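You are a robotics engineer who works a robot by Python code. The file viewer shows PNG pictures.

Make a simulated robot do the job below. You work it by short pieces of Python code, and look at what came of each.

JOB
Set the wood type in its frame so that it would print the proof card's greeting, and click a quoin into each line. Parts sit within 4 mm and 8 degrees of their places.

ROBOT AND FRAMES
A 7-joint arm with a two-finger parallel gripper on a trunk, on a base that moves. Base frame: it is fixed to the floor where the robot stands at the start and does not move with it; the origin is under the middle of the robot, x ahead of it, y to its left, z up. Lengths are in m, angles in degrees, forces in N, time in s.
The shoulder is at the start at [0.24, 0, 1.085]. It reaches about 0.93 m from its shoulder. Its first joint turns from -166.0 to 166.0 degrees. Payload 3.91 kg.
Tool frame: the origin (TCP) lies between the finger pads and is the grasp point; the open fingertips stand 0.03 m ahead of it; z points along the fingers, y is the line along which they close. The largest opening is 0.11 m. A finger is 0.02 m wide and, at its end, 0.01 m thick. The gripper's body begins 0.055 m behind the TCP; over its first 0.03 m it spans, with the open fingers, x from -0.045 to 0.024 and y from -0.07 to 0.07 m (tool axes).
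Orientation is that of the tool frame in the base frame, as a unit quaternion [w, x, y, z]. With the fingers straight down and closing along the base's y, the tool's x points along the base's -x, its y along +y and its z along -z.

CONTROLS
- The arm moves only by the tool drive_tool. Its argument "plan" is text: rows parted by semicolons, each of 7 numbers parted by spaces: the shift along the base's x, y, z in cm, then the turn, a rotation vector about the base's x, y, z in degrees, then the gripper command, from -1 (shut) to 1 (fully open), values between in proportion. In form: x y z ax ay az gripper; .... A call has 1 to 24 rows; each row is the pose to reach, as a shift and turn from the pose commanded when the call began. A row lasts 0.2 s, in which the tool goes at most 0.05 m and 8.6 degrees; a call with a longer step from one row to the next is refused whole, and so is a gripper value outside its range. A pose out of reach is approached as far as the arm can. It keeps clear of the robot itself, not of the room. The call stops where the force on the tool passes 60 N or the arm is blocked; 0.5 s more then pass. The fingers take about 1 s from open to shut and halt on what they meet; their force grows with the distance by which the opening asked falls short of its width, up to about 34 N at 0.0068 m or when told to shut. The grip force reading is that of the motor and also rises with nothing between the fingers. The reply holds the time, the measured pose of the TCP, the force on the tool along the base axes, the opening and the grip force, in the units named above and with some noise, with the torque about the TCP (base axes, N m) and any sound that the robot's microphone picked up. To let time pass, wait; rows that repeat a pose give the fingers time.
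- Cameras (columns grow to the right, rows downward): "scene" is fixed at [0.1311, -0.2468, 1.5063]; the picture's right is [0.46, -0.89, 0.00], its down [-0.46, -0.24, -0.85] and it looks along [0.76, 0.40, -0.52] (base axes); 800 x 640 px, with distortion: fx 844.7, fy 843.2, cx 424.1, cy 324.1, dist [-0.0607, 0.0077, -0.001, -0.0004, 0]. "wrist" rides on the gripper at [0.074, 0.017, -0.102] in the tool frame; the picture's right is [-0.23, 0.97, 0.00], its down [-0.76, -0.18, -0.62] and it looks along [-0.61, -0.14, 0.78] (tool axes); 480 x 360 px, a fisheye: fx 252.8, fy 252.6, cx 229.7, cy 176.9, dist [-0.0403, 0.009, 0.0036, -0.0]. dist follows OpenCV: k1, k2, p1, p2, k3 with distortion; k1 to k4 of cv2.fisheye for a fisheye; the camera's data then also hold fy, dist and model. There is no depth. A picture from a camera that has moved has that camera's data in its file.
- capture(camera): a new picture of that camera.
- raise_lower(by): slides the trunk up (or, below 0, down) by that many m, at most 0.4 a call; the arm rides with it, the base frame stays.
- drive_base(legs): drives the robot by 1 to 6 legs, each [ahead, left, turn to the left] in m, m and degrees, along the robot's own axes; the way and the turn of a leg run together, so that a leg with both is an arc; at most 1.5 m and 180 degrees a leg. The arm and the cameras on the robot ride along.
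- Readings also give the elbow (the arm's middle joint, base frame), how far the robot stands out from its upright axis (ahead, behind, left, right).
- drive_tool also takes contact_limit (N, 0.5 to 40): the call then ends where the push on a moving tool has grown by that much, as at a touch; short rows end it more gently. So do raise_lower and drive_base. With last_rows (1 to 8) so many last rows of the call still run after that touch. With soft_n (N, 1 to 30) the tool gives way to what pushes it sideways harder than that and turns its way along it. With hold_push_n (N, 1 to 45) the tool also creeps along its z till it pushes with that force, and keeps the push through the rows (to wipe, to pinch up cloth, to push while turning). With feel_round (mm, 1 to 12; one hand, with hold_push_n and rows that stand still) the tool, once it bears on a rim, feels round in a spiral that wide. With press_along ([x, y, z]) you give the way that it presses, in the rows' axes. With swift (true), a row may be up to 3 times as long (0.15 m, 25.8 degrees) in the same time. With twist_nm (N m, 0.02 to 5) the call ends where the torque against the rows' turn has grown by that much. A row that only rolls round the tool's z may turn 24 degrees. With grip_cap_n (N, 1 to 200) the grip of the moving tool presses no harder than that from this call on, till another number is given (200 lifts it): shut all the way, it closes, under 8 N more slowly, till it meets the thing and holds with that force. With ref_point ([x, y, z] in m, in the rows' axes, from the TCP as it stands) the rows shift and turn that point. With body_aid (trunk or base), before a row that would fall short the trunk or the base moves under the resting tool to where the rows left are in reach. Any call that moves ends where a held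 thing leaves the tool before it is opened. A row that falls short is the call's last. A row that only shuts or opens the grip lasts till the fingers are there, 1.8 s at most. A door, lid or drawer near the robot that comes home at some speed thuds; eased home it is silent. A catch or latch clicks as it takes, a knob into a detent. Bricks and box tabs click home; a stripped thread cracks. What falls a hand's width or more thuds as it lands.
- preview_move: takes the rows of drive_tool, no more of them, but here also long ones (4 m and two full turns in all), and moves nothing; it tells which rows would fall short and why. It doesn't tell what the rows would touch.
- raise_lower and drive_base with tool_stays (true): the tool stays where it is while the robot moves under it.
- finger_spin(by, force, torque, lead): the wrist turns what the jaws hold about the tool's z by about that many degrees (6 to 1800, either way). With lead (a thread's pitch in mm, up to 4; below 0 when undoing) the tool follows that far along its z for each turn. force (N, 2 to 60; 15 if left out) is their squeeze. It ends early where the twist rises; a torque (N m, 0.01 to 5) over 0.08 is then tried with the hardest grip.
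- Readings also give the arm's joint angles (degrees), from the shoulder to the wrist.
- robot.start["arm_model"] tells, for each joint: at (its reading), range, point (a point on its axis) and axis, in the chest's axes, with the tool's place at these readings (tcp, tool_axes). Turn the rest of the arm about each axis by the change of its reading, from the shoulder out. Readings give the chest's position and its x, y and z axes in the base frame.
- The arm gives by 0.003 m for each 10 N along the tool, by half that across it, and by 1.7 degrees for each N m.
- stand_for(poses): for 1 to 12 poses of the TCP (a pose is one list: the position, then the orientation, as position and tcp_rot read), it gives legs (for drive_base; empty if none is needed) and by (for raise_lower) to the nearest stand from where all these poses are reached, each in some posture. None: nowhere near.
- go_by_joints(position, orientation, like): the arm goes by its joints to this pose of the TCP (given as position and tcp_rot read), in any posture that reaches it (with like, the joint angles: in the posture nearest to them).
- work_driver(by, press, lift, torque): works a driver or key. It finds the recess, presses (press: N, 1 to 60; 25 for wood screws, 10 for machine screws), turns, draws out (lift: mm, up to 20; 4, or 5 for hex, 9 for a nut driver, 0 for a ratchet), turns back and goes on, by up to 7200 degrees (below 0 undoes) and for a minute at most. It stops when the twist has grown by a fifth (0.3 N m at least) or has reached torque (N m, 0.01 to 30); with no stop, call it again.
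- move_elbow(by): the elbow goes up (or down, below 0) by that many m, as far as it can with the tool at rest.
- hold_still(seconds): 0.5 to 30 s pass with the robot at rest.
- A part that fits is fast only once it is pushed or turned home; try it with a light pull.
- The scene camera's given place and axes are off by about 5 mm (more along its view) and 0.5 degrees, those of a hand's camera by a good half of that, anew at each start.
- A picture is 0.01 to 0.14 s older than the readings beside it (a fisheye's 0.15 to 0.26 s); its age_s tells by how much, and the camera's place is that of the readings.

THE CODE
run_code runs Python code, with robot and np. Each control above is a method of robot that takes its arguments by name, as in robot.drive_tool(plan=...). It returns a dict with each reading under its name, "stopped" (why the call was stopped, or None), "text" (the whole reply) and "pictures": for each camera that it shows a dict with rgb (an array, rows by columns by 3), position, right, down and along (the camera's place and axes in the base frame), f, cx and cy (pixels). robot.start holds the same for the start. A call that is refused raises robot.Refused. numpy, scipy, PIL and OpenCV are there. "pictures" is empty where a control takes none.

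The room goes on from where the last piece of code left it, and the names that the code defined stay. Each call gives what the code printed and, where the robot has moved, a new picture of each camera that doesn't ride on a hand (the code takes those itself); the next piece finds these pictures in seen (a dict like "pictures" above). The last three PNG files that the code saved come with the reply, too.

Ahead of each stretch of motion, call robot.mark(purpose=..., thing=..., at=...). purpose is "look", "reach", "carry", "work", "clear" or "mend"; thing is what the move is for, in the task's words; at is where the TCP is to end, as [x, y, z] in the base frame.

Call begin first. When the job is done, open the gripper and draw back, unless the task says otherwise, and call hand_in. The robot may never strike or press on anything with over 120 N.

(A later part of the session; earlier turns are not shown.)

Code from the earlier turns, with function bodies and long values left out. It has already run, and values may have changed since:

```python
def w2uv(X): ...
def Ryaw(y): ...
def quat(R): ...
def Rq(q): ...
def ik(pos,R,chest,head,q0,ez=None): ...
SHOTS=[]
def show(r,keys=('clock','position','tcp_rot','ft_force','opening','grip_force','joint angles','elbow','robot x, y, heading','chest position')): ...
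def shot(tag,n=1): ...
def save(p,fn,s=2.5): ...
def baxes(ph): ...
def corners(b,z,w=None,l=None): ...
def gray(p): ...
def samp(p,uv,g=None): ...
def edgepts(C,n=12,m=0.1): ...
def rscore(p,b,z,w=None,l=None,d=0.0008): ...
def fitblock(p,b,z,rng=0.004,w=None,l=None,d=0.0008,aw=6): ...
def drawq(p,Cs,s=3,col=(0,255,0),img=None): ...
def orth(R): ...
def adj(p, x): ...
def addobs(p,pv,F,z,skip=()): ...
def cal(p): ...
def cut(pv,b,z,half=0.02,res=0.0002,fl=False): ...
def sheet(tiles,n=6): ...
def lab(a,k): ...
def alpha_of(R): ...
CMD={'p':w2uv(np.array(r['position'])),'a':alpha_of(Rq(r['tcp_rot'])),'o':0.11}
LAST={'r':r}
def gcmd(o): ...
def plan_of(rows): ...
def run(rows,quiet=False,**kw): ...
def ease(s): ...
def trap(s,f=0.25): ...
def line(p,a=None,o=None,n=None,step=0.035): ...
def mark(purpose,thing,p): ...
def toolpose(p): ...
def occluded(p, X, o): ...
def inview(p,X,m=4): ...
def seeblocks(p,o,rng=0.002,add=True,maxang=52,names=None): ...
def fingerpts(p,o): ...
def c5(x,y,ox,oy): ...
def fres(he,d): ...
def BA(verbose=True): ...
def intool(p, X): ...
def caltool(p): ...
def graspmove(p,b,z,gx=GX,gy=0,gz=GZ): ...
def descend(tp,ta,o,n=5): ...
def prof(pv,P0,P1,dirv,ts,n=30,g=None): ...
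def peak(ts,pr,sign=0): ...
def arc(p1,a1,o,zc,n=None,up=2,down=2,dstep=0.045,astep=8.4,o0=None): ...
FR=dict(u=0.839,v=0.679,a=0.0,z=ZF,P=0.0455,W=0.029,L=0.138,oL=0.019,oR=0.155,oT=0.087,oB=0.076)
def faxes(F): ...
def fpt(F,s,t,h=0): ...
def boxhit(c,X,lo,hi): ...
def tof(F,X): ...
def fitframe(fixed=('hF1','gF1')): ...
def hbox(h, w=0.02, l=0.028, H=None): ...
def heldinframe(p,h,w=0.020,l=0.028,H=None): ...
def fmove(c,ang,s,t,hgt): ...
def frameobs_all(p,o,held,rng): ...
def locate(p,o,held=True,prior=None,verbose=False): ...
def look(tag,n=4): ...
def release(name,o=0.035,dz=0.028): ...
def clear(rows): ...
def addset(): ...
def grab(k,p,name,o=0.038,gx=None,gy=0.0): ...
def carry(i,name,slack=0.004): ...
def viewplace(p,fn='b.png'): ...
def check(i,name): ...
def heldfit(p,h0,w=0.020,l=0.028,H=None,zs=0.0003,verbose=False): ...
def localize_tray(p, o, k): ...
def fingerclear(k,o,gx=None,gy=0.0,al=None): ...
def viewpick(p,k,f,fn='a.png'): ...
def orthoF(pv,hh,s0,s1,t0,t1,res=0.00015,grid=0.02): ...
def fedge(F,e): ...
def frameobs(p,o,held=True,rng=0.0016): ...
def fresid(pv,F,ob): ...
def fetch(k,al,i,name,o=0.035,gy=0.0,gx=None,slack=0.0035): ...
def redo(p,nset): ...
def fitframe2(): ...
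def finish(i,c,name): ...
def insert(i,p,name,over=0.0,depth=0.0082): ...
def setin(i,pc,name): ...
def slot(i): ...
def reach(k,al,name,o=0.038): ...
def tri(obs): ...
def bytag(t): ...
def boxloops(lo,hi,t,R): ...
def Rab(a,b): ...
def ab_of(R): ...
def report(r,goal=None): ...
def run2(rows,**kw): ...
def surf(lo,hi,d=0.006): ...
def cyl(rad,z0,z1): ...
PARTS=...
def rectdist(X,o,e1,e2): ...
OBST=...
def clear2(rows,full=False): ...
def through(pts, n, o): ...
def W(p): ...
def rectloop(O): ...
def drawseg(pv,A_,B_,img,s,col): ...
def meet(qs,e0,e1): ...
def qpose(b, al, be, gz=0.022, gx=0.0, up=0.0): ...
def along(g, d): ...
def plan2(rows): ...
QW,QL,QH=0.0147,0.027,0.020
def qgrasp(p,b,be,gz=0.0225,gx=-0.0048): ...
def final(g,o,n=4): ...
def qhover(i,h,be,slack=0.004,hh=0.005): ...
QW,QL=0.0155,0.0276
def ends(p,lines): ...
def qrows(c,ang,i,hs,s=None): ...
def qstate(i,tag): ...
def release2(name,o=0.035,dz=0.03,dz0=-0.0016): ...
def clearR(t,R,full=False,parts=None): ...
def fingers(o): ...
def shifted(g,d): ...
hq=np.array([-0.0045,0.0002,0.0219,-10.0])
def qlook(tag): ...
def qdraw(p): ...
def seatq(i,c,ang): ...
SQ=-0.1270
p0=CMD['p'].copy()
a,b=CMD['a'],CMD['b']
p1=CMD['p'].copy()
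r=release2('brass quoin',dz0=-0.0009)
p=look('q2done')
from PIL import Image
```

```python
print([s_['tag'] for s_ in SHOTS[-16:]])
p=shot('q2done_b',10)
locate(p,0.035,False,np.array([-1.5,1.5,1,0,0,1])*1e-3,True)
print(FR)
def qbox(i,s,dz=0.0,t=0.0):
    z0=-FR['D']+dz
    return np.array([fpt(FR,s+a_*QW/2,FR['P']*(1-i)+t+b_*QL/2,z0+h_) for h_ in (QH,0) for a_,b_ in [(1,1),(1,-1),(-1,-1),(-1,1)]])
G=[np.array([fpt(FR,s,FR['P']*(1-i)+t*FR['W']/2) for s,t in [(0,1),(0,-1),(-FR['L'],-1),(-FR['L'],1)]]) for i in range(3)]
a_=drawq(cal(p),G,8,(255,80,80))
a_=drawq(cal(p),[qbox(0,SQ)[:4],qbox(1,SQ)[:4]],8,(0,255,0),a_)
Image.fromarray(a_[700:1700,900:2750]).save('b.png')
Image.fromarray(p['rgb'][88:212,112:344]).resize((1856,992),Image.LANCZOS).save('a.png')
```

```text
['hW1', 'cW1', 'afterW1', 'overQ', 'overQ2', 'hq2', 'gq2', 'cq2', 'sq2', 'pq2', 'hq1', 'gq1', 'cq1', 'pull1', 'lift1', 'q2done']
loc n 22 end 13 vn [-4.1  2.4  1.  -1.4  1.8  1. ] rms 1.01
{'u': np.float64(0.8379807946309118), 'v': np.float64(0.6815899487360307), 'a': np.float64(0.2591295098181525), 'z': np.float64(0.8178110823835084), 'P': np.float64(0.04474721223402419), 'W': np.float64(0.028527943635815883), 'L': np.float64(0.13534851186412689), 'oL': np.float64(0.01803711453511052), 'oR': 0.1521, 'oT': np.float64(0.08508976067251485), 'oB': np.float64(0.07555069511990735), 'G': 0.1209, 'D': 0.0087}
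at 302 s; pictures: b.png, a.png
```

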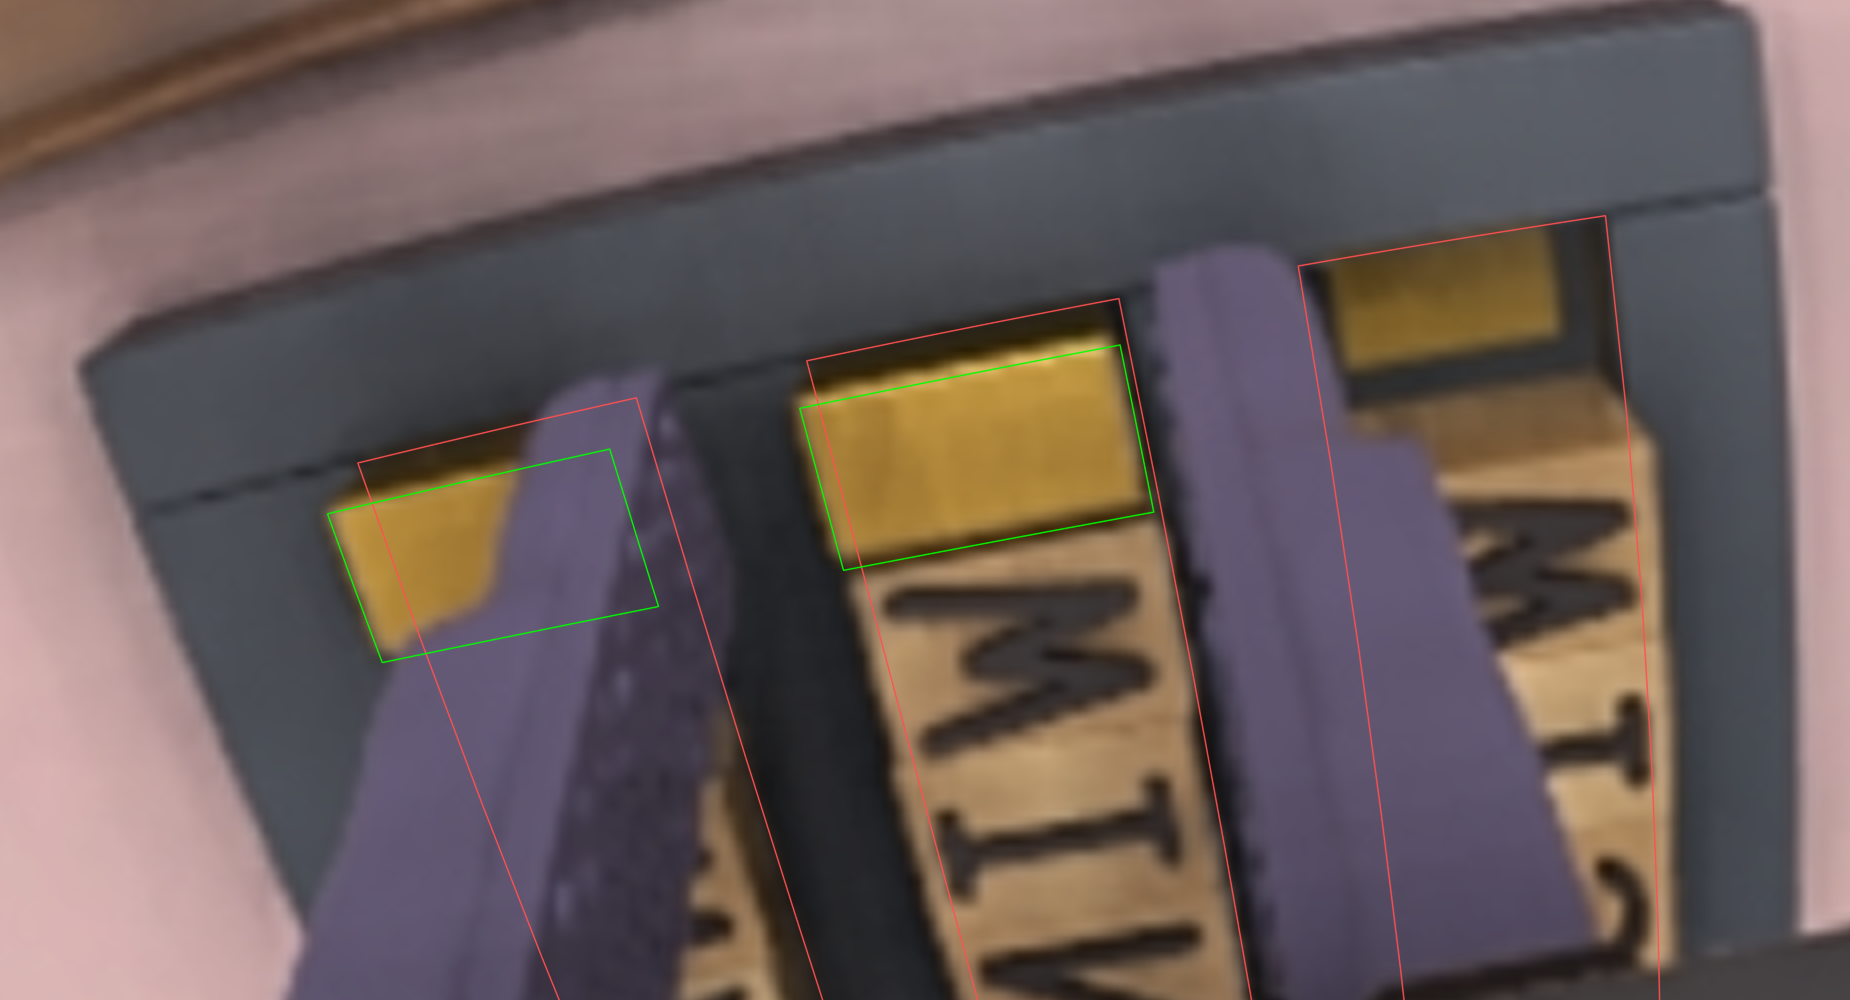

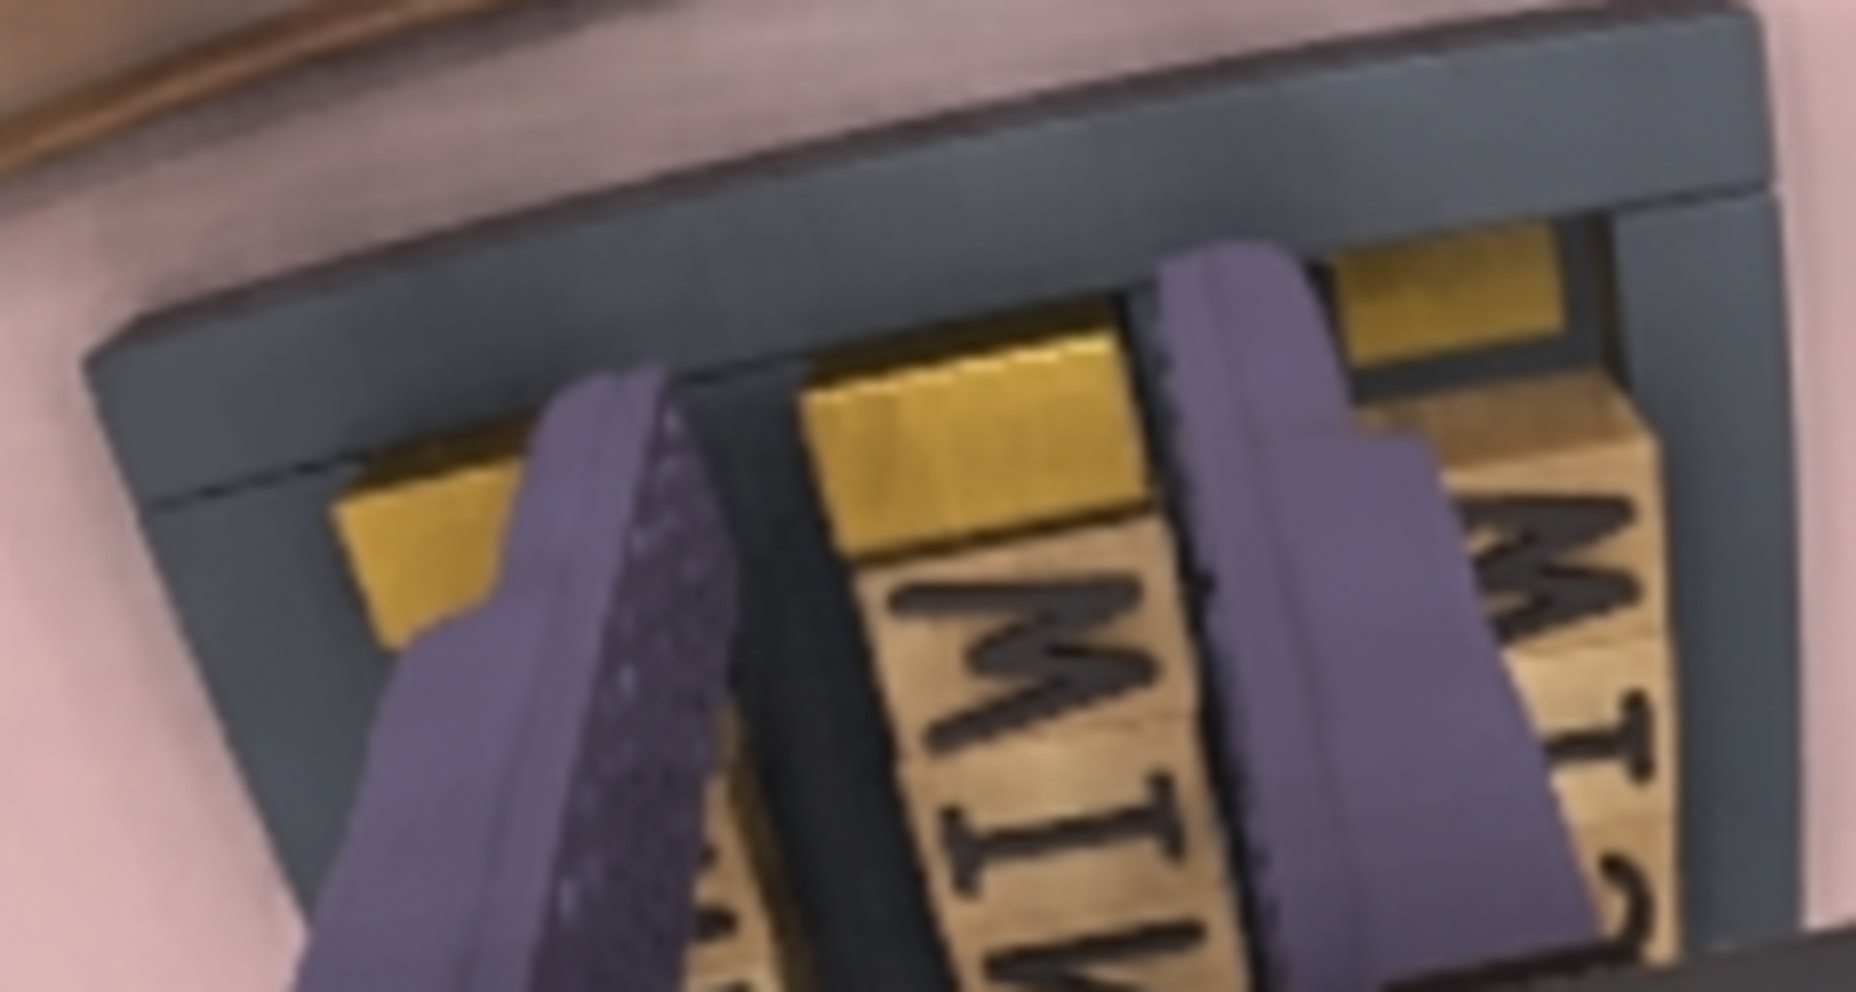

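```python
t,R=caltool(p)
print('tool in frame',tof(FR,t[None]).round(4),ab_of(R), 'meas',w2uv(np.array(LAST['r']['position'])).round(4))
top=fpt(FR,-0.1277,0.0002,-FR['D']+QH)
goal=top-R@np.array(hq[:3])
d=w2uv(goal-t); print('shift',(d*1e3).round(1),'-> meas goal',(w2uv(np.array(LAST['r']['position']))+d).round(4))
for s_ in SHOTS[-8:]:
    if 'vn' in s_: print(s_['tag'],(s_['vn']*1e3).round(1), tof(FR,caltool(s_)[0][None]).round(4))
```

```text
tool in frame [[-0.1325  0.0003  0.0612]] (np.float64(0.5371169606169164), np.float64(10.064339423345052)) meas [0.7026 0.6793 0.8789]
shift [  4.2   0.  -27.5] -> meas goal [0.7068 0.6794 0.8514]
pq2 [-1.3  1.4  0.   0.2  1.8  2.1] [[-0.1279  0.0449  0.0327]]
cq1 [-3.4  2.4  1.1 -0.8 -0.6  3.1] [[-0.1312  0.0011  0.0455]]
pull1 [-3.6  2.5  1.  -0.2  0.   2.2] [[-0.1267  0.0002  0.0361]]
lift1 [-2.7  1.7  1.   0.  -0.3  0.8] [[-0.1279 -0.      0.0441]]
q2done_b [-4.1  2.4  1.  -1.4  1.8  1. ] [[-0.1325  0.0003  0.0612]]
at 302 s; pictures: none, as the robot has not moved
```

```python
a,b=CMD['a'],CMD['b']
g=CMD['p']+[0.0045,0.0,-0.0280]
mark('mend','brass quoin',g)
P0=CMD['p'].copy()
rows=[(*(P0+(g-P0)*np.array([s1,s1,s2])),a,b,0.035) for s1,s2 in [(0.4,0.2),(0.85,0.55),(1,0.87),(1,1)]]+[(*g,a,b,0.0)]*3
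r=run2(rows)
```

```text
t305.1 uvz [0.7085 0.6767 0.8518] a 0.7 b 10.1 err [ 1.  -0.7  1. ] F [0.9 1.4 0.1] open 0.0267 grip 33.8 J [7, 95, -98, 122, 94, -90, 23] el [0.41 0.79 1.11] ['mean force: [0.95, -0.53, 0.14]']
at 305 s; pictures: scene
```

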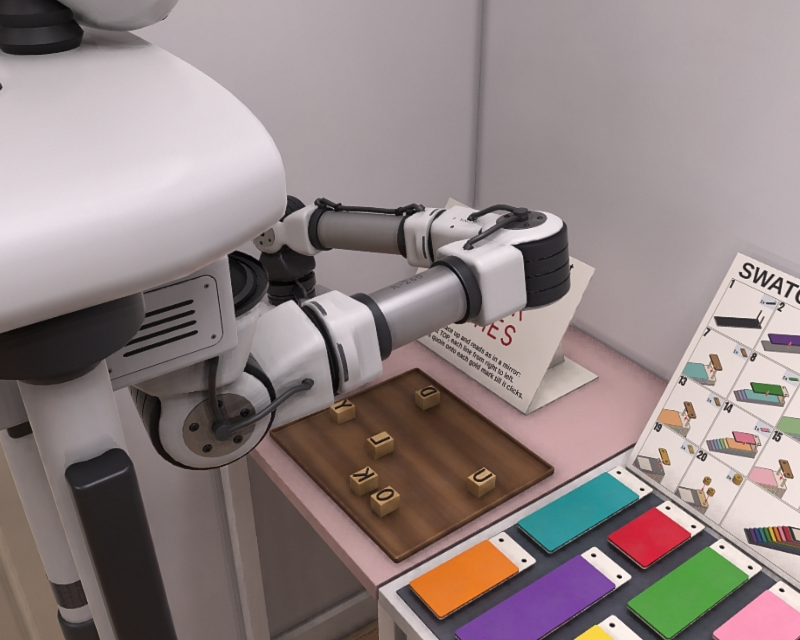

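```python
G0=CMD['p'].copy()
mark('mend','brass quoin',G0+[0,0,0.0012])
r=run2([(*(G0+[0,0,0.0012]),a,b,0.0)]*4)
```

```text
t306.0 uvz [0.7079 0.678  0.8517] a 0.5 b 10.3 err [ 0.3  0.7 -0.3] F [ 0.4  3.7 -0.7] open 0.0267 grip 33.9 J [7, 95, -98, 122, 94, -90, 23] el [0.4  0.79 1.11] ['mean force: [3.46, -0.9, -2.68]']
at 306 s; pictures: scene
```

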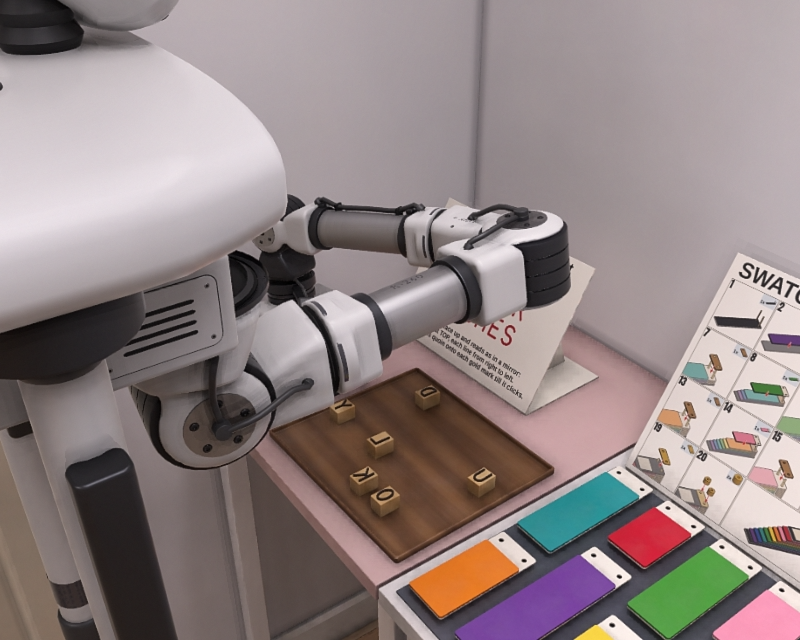

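```python
def F(r):
    m=[l for l in r['text'].split('\n') if l.startswith('mean force')]
    return w2uv(np.array(eval(m[0].split(':')[1]))).round(2) if m else None
print(F(r))
r=run2([(*(G0+[0.0001,0.0006,0.0014]),a,b,0.0)]*5); print(F(r), r['moment'])
```

```text
[ 0.71  3.5  -2.68]
t307.1 uvz [0.708  0.6783 0.8516] a 0.6 b 10.2 err [ 0.4  0.4 -0.6] F [ 0.7  0.1 -0.6] open 0.0267 grip 34.1 J [7, 95, -98, 122, 94, -90, 23] el [0.4  0.79 1.11] ['mean force: [0.79, 0.14, -0.52]']
[ 0.47  0.65 -0.52] [-0.01, -0.06, 0.0]
at 307 s; pictures: scene
```

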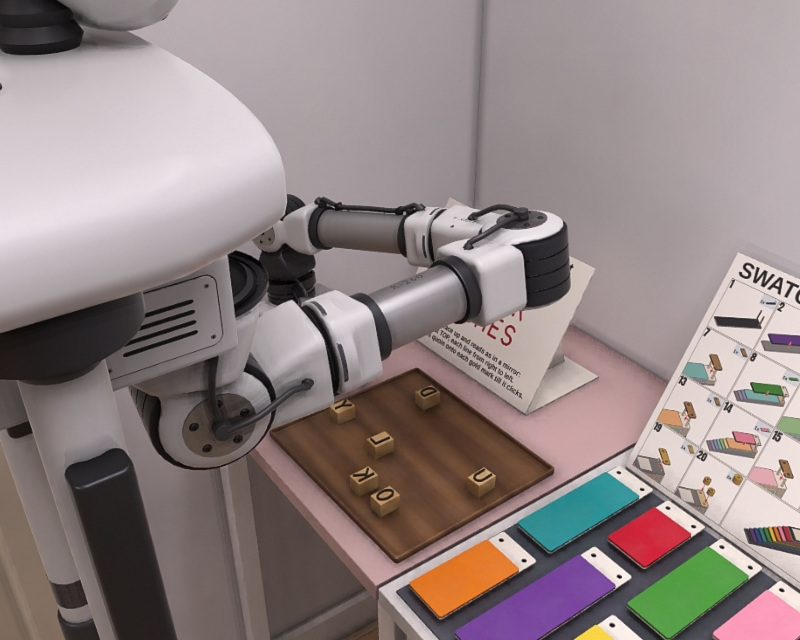

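```python
r=run2([(*(G0+[0.0001,0.0007,0.0025]),a,b,0.0)]*4); print(F(r), r['moment'])
```

```text
t308.0 uvz [0.7082 0.6777 0.8547] a 0.7 b 10.2 err [ 0.5 -0.3  1.4] F [-0.   0.2 -0.5] open 0.0267 grip 34.3 J [7, 95, -98, 122, 94, -90, 23] el [0.4  0.79 1.11] ['mean force: [0.01, -0.18, -0.27]']
[-0.16  0.09 -0.27] [0.01, -0.02, 0.0]
at 308 s; pictures: scene
```

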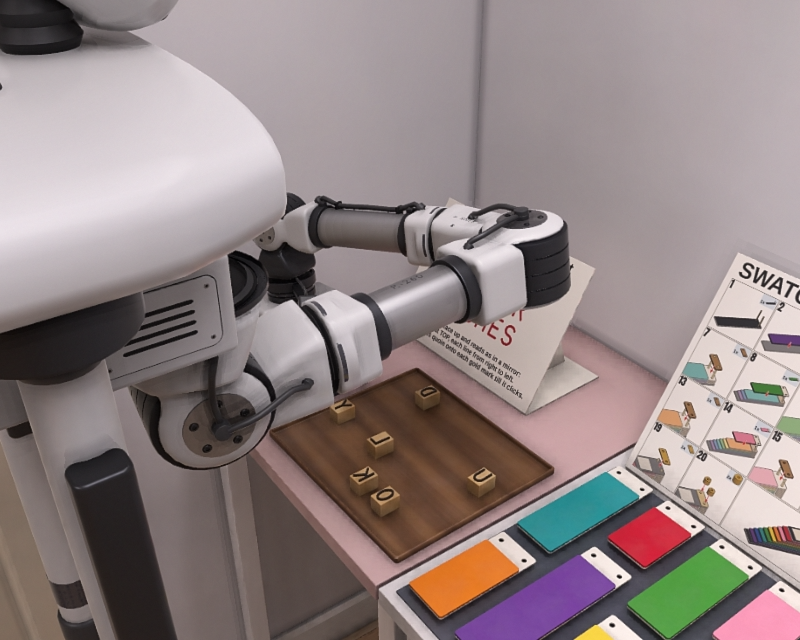

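```python
G1=G0+[0.0,0.0007,0]
mark('mend','brass quoin',G1+[0,0,-0.005])
rows=[(*(G1+[0,0,d]),a,b,0.0) for d in (0.0055,0.0078,0.0078,0.005,0.002,0.0,-0.0018,-0.0034,-0.005,-0.005,-0.005)]
r=run2(rows,contact_limit=25); print(F(r), r['moment'])
```

```text
t310.4 uvz [0.7084 0.6778 0.8504] a 0.7 b 10.0 err [ 0.9 -0.3  4.6] F [ 1.   1.8 11.4] open 0.0267 grip 34.4 J [7, 94, -98, 121, 93, -90, 23] el [0.41 0.79 1.11] ['mean force: [2.44, 0.2, 10.61]', 'heard: snap']
[ 1.25  2.11 10.61] [-0.04, 0.04, 0.02]
at 310 s; pictures: scene
```

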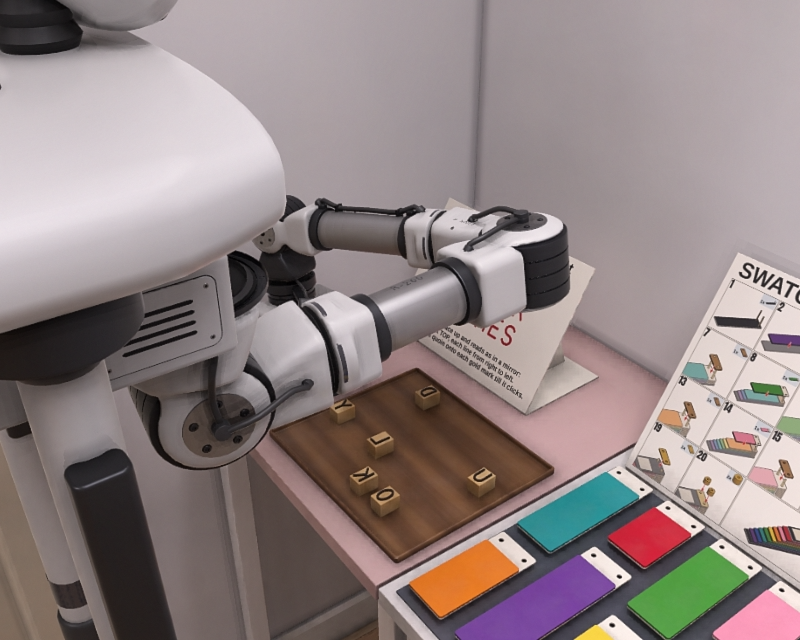

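```python
P0=CMD['p'].copy(); e=P0+[0.0002,0.0003,0.0054]
mark('work','brass quoin',e)
r=run2([(*(P0+(e-P0)*0.55),a,b,0.0)]+[(*e,a,b,0.0)]*4); print(F(r), r['moment'])
```

```text
t311.5 uvz [0.7084 0.6778 0.8504] a 0.6 b 10.2 err [ 0.7 -0.5 -0.8] F [-0.2 -0.8 -3. ] open 0.0267 grip 34.3 J [7, 94, -98, 121, 94, -90, 23] el [0.41 0.79 1.11] ['mean force: [0.06, 0.58, -3.17]']
[ 0.55 -0.2  -3.17] [-0.01, -0.04, 0.02]
at 312 s; pictures: scene
```

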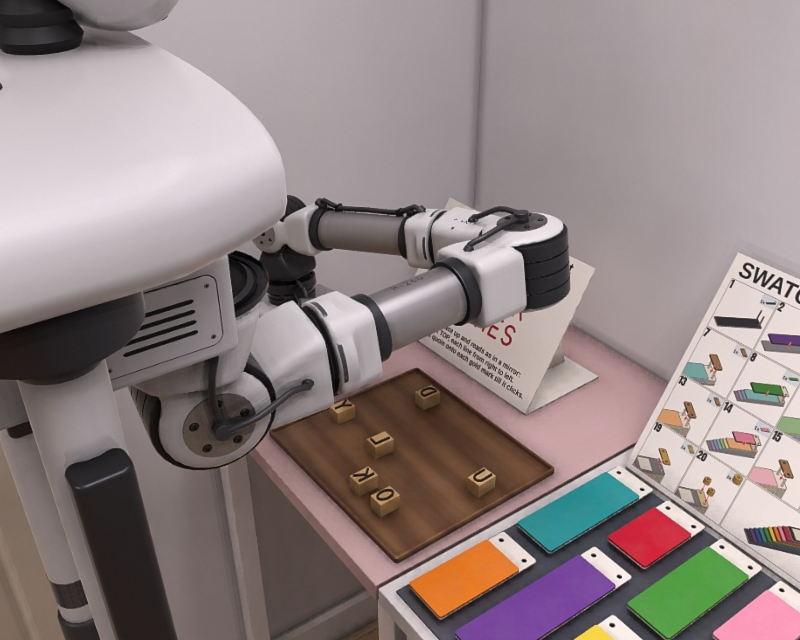

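```python
e=CMD['p']+[0,0,-0.0014]
mark('clear','brass quoin',e)
r=run2([(*e,a,b,0.0),(*e,a,b,0.035),(*e,a,b,0.035)]); print(F(r), r['moment'])
```

```text
t312.6 uvz [0.7084 0.6778 0.8505] a 0.6 b 10.2 err [ 0.7 -0.5  0.7] F [-0.6 -0.1  0. ] open 0.0350 grip 0.1 J [7, 94, -98, 121, 93, -90, 23] el [0.41 0.79 1.11] ['mean force: [0.13, 0.06, -0.04]']
[ 0.11  0.09 -0.04] [0.01, 0.05, -0.02]
at 313 s; pictures: scene
```

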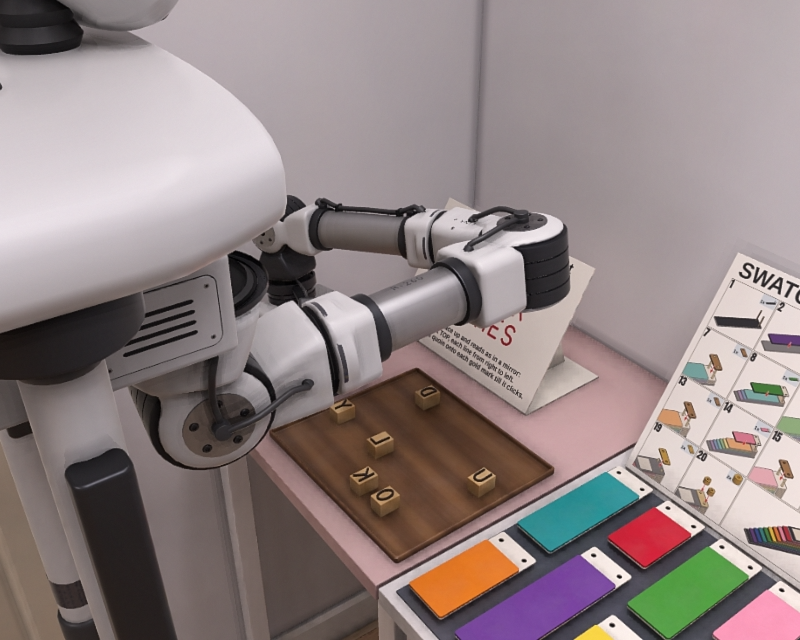

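```python
tg={s_['tag']:s_ for s_ in SHOTS}
ims=[Image.fromarray(tg[k]['rgb']).resize((960,720),Image.LANCZOS) for k in ('overQ','overQ2','hq2','hq1')]
W_=Image.new('RGB',(1920,1440))
for i,im in enumerate(ims): W_.paste(im,((i%2)*960,(i//2)*720))
W_.save('a.png')
for k in ('overQ','overQ2','hq2','gq2','hq1','gq1'):
    t,R=caltool(tg[k]); print(k,w2uv(t).round(3),np.round(ab_of(R),1),'cam',w2uv(cal(tg[k])['position']).round(3))
print({k:np.round(np.array(v_),3).tolist() for k,v_ in OBST.items()})
print({k:(v_.shape,v_.min(0).round(3),v_.max(0).round(3)) for k,v_ in PARTS.items()})
Image.fromarray(robot.start['pictures']['scene']['rgb']).resize((1600,1280),Image.LANCZOS).save('b.png')
```

```text
overQ [0.429 0.986 1.02 ] [14.7  0.2] cam [0.354 0.987 1.12 ]
overQ2 [0.453 1.016 1.015] [-8.3 10.1] cam [0.401 0.989 1.126]
hq2 [0.457 1.047 0.873] [165.6   9.9] cam [0.505 1.079 0.983]
gq2 [0.463 1.045 0.845] [165.7  10. ] cam [0.511 1.077 0.956]
hq1 [0.447 0.975 0.871] [-147.1    9.9] cam [0.503 0.961 0.981]
gq1 [0.453 0.968 0.844] [-146.6   10. ] cam [0.509 0.953 0.955]
{'card': [[0.494, 0.902, 0.804], [0.298, -0.011, 0.0], [0.005, 0.11, 0.19]], 'swatch': [[0.339, 0.933, 0.806], [-0.4, 0.0, 0.0], [0.0, 0.144, 0.257]], 'strut': [[0.553, 0.92, 0.804], [0.0, 0.122, 0.0], [0.0, 0.0, 0.05]], 'back': [[0.0, 1.126, 0.7], [1.0, 0.0, 0.0], [0.0, 0.0, 1.0]], 'left': [[0.884, 0.3, 0.7], [0.0, 1.0, 0.0], [0.0, 0.0, 1.0]], 'strut2': [[0.553, 0.95, 0.85], [0.0, 0.08, 0.0], [0.0, 0.0, 0.07]], 'strut3': [[0.553, 0.975, 0.92], [0.0, 0.05, 0.0], [0.0, 0.0, 0.06]]}
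{'body': ((1186, 3), array([-0.045, -0.06 , -0.1  ]), array([ 0.026,  0.06 , -0.055])), 'mount': ((384, 3), array([-0.04, -0.04, -0.17]), array([ 0.04 ,  0.04 , -0.104])), 'wrist': ((300, 3), array([-0.055, -0.055, -0.26 ]), array([ 0.055,  0.055, -0.151])), 'cam': ((446, 3), array([ 0.03 , -0.003, -0.14 ]), array([ 0.104,  0.041, -0.09 ])), 'fing': ((280, 3), array([-0.01 , -0.034, -0.055]), array([0.01 , 0.034, 0.005]))}
at 313 s; pictures: a.png, b.png
```

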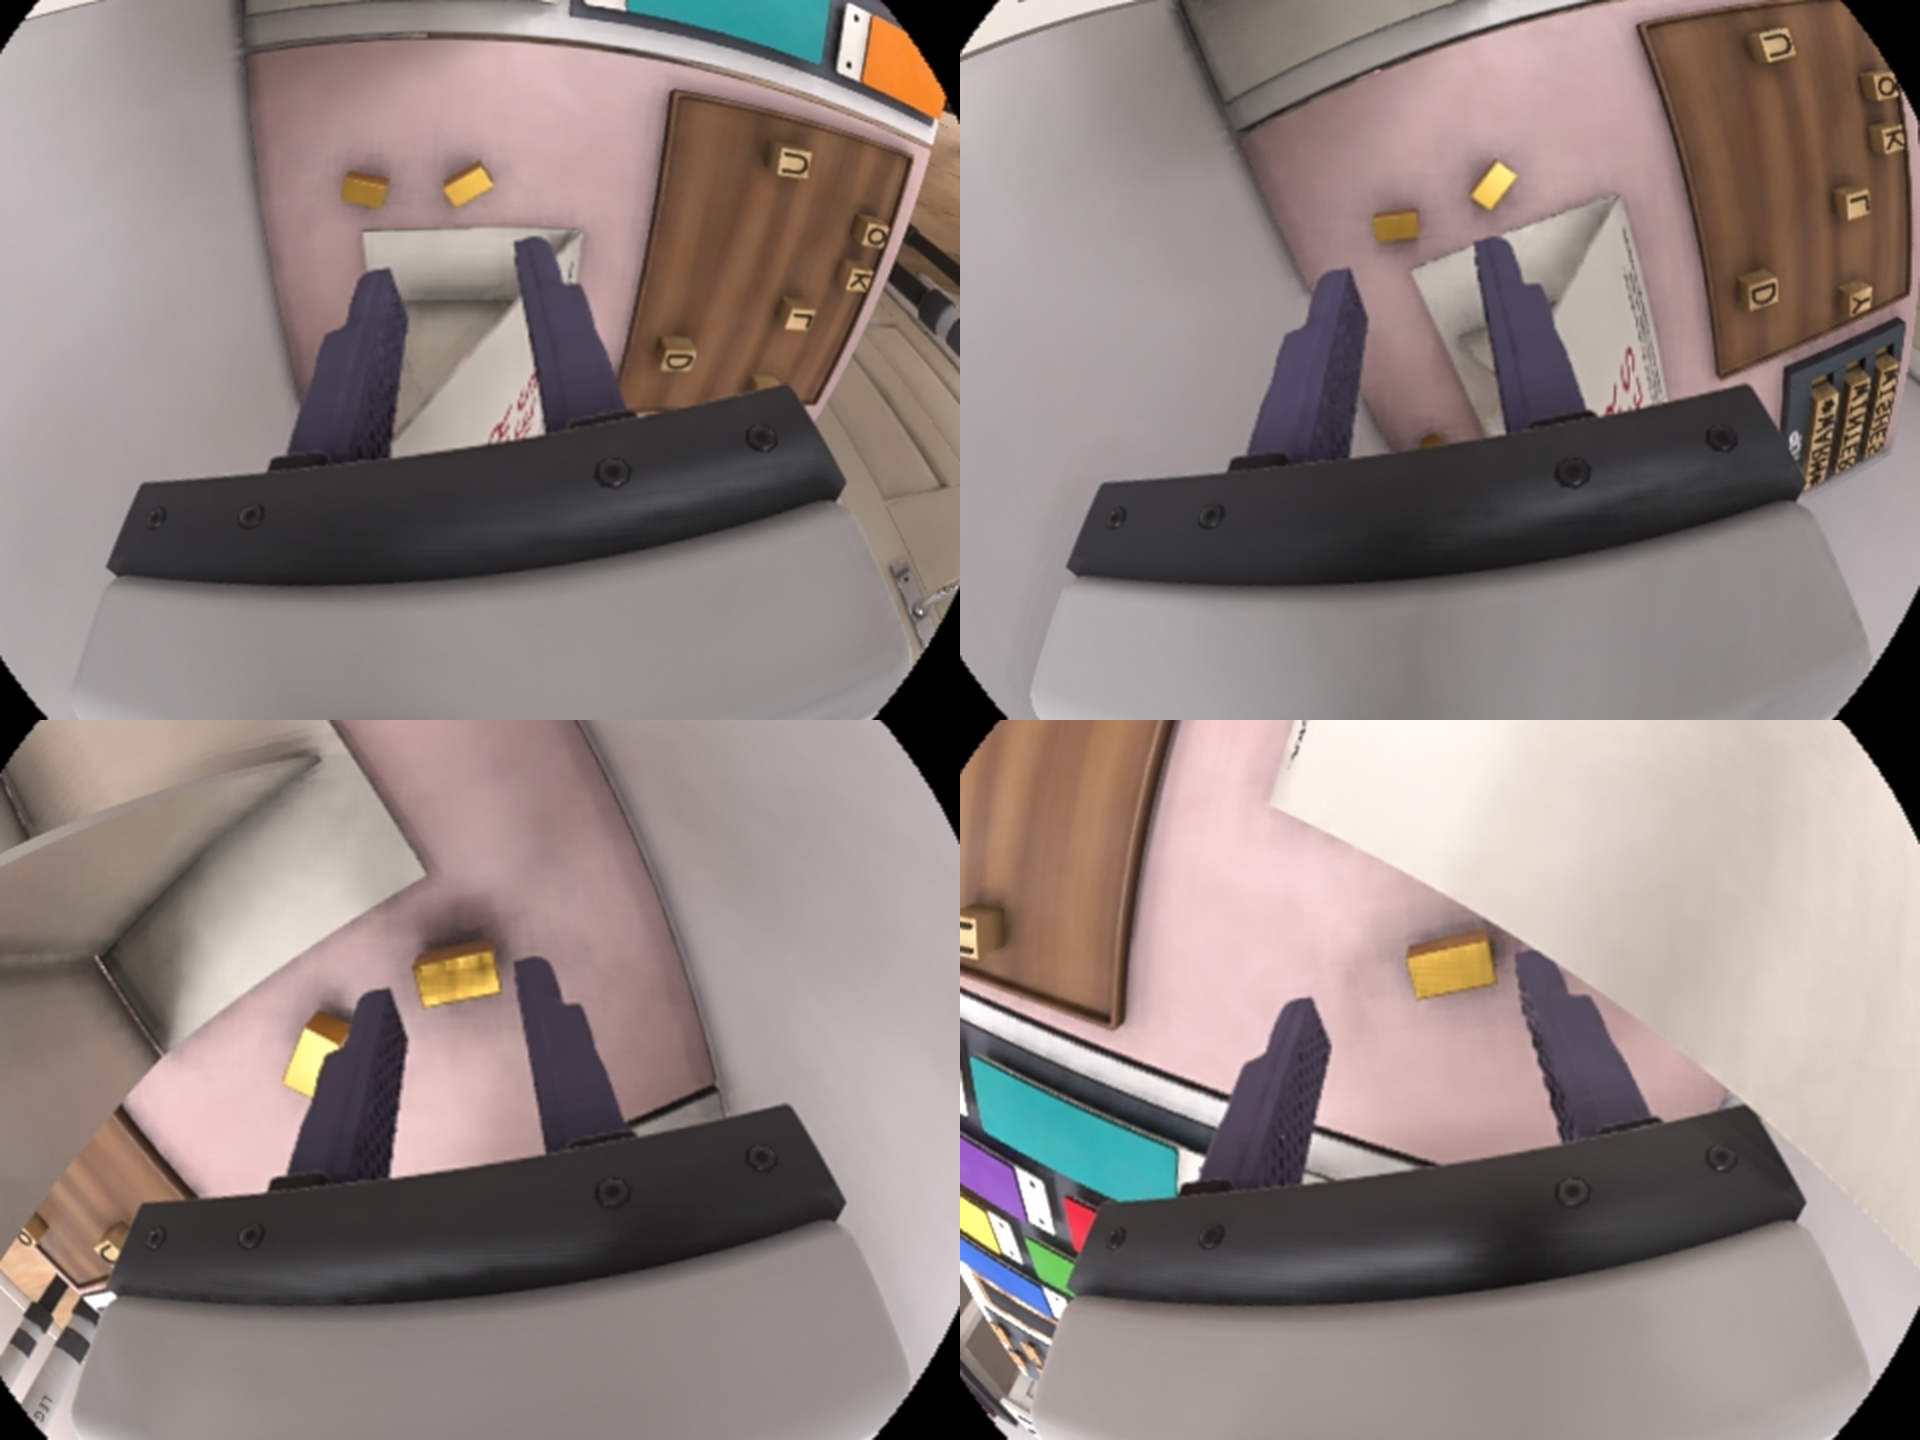

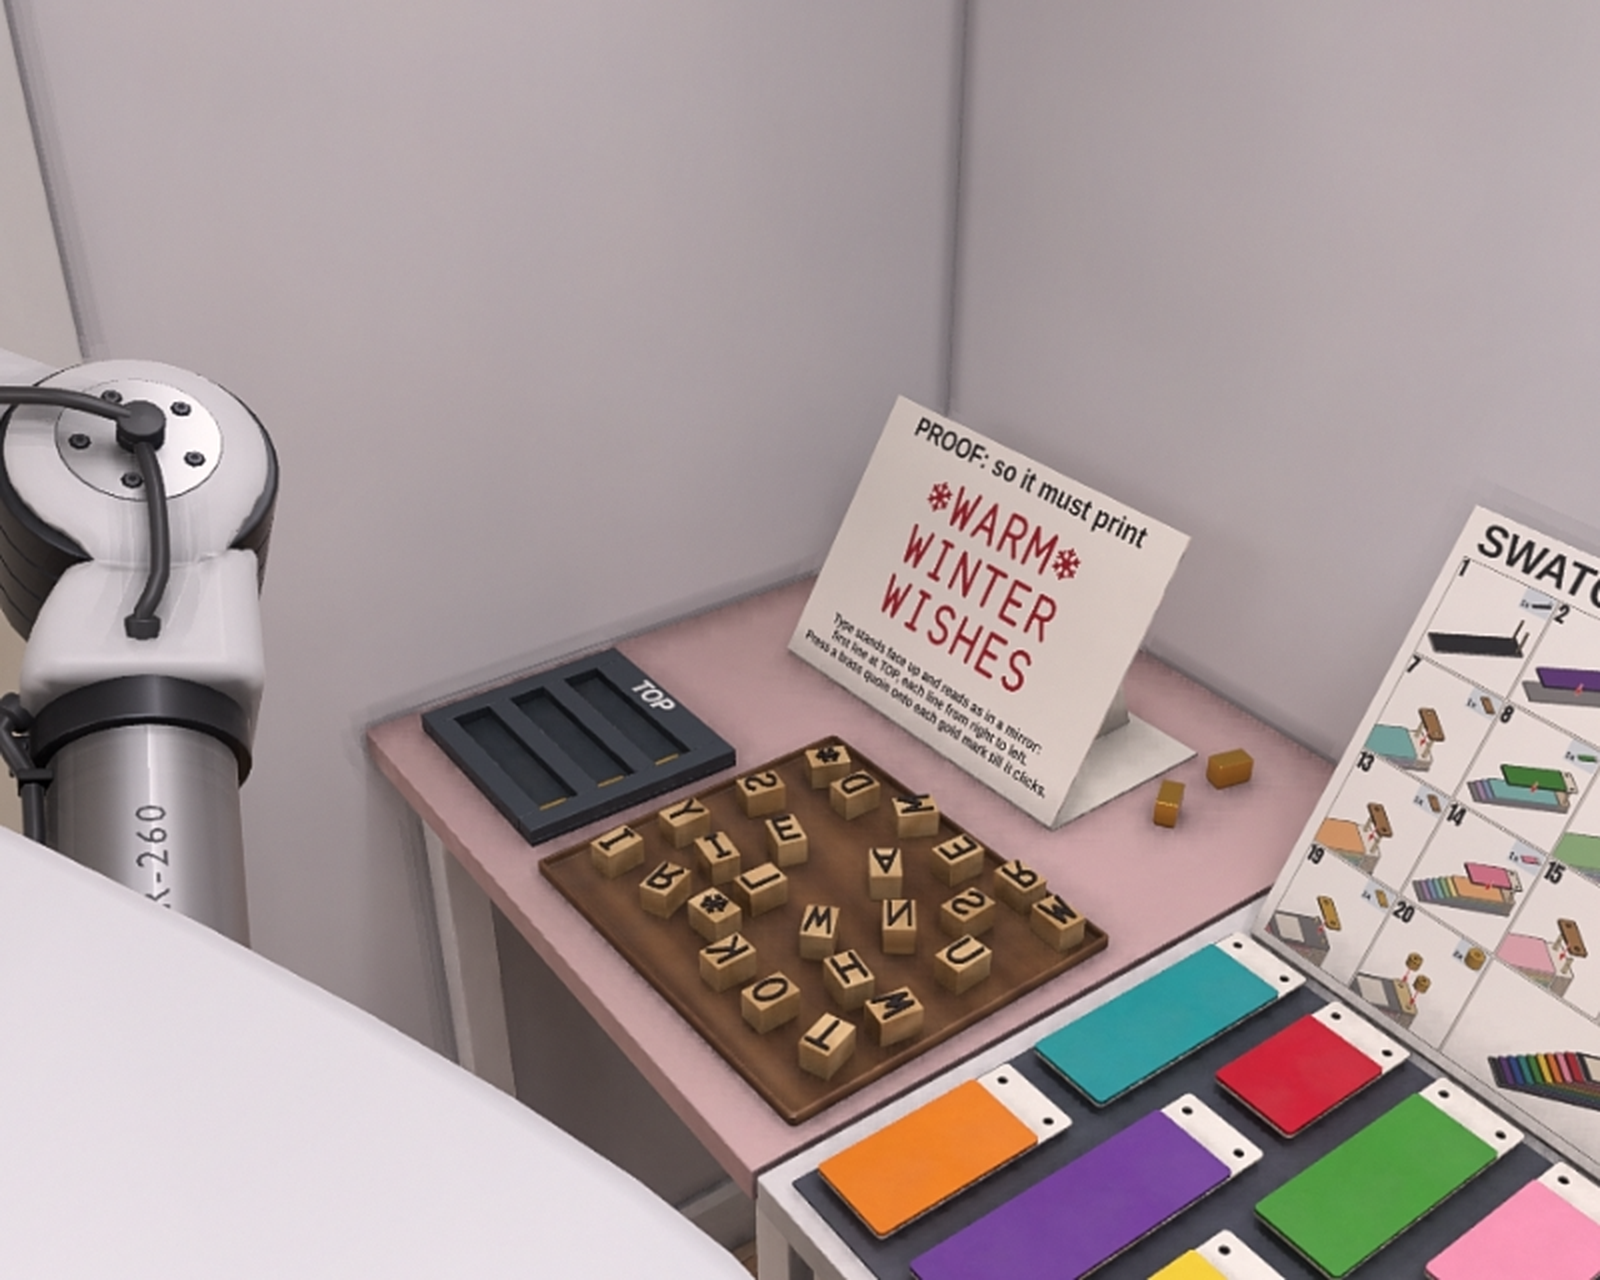

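```python
W_=Image.new('RGB',(1920,1440))
W_.paste(Image.fromarray(tg['hq2']['rgb'][0:180,0:240]).resize((960,720),Image.LANCZOS),(0,0))
W_.paste(Image.fromarray(tg['gq2']['rgb'][0:180,0:240]).resize((960,720),Image.LANCZOS),(960,0))
W_.paste(Image.fromarray(tg['overQ']['rgb'][100:235,160:340]).resize((960,720),Image.LANCZOS),(0,720))
W_.paste(Image.fromarray(tg['overQ2']['rgb'][100:235,180:360]).resize((960,720),Image.LANCZOS),(960,720))
W_.save('a.png')
```

```text
at 313 s; pictures: a.png
```

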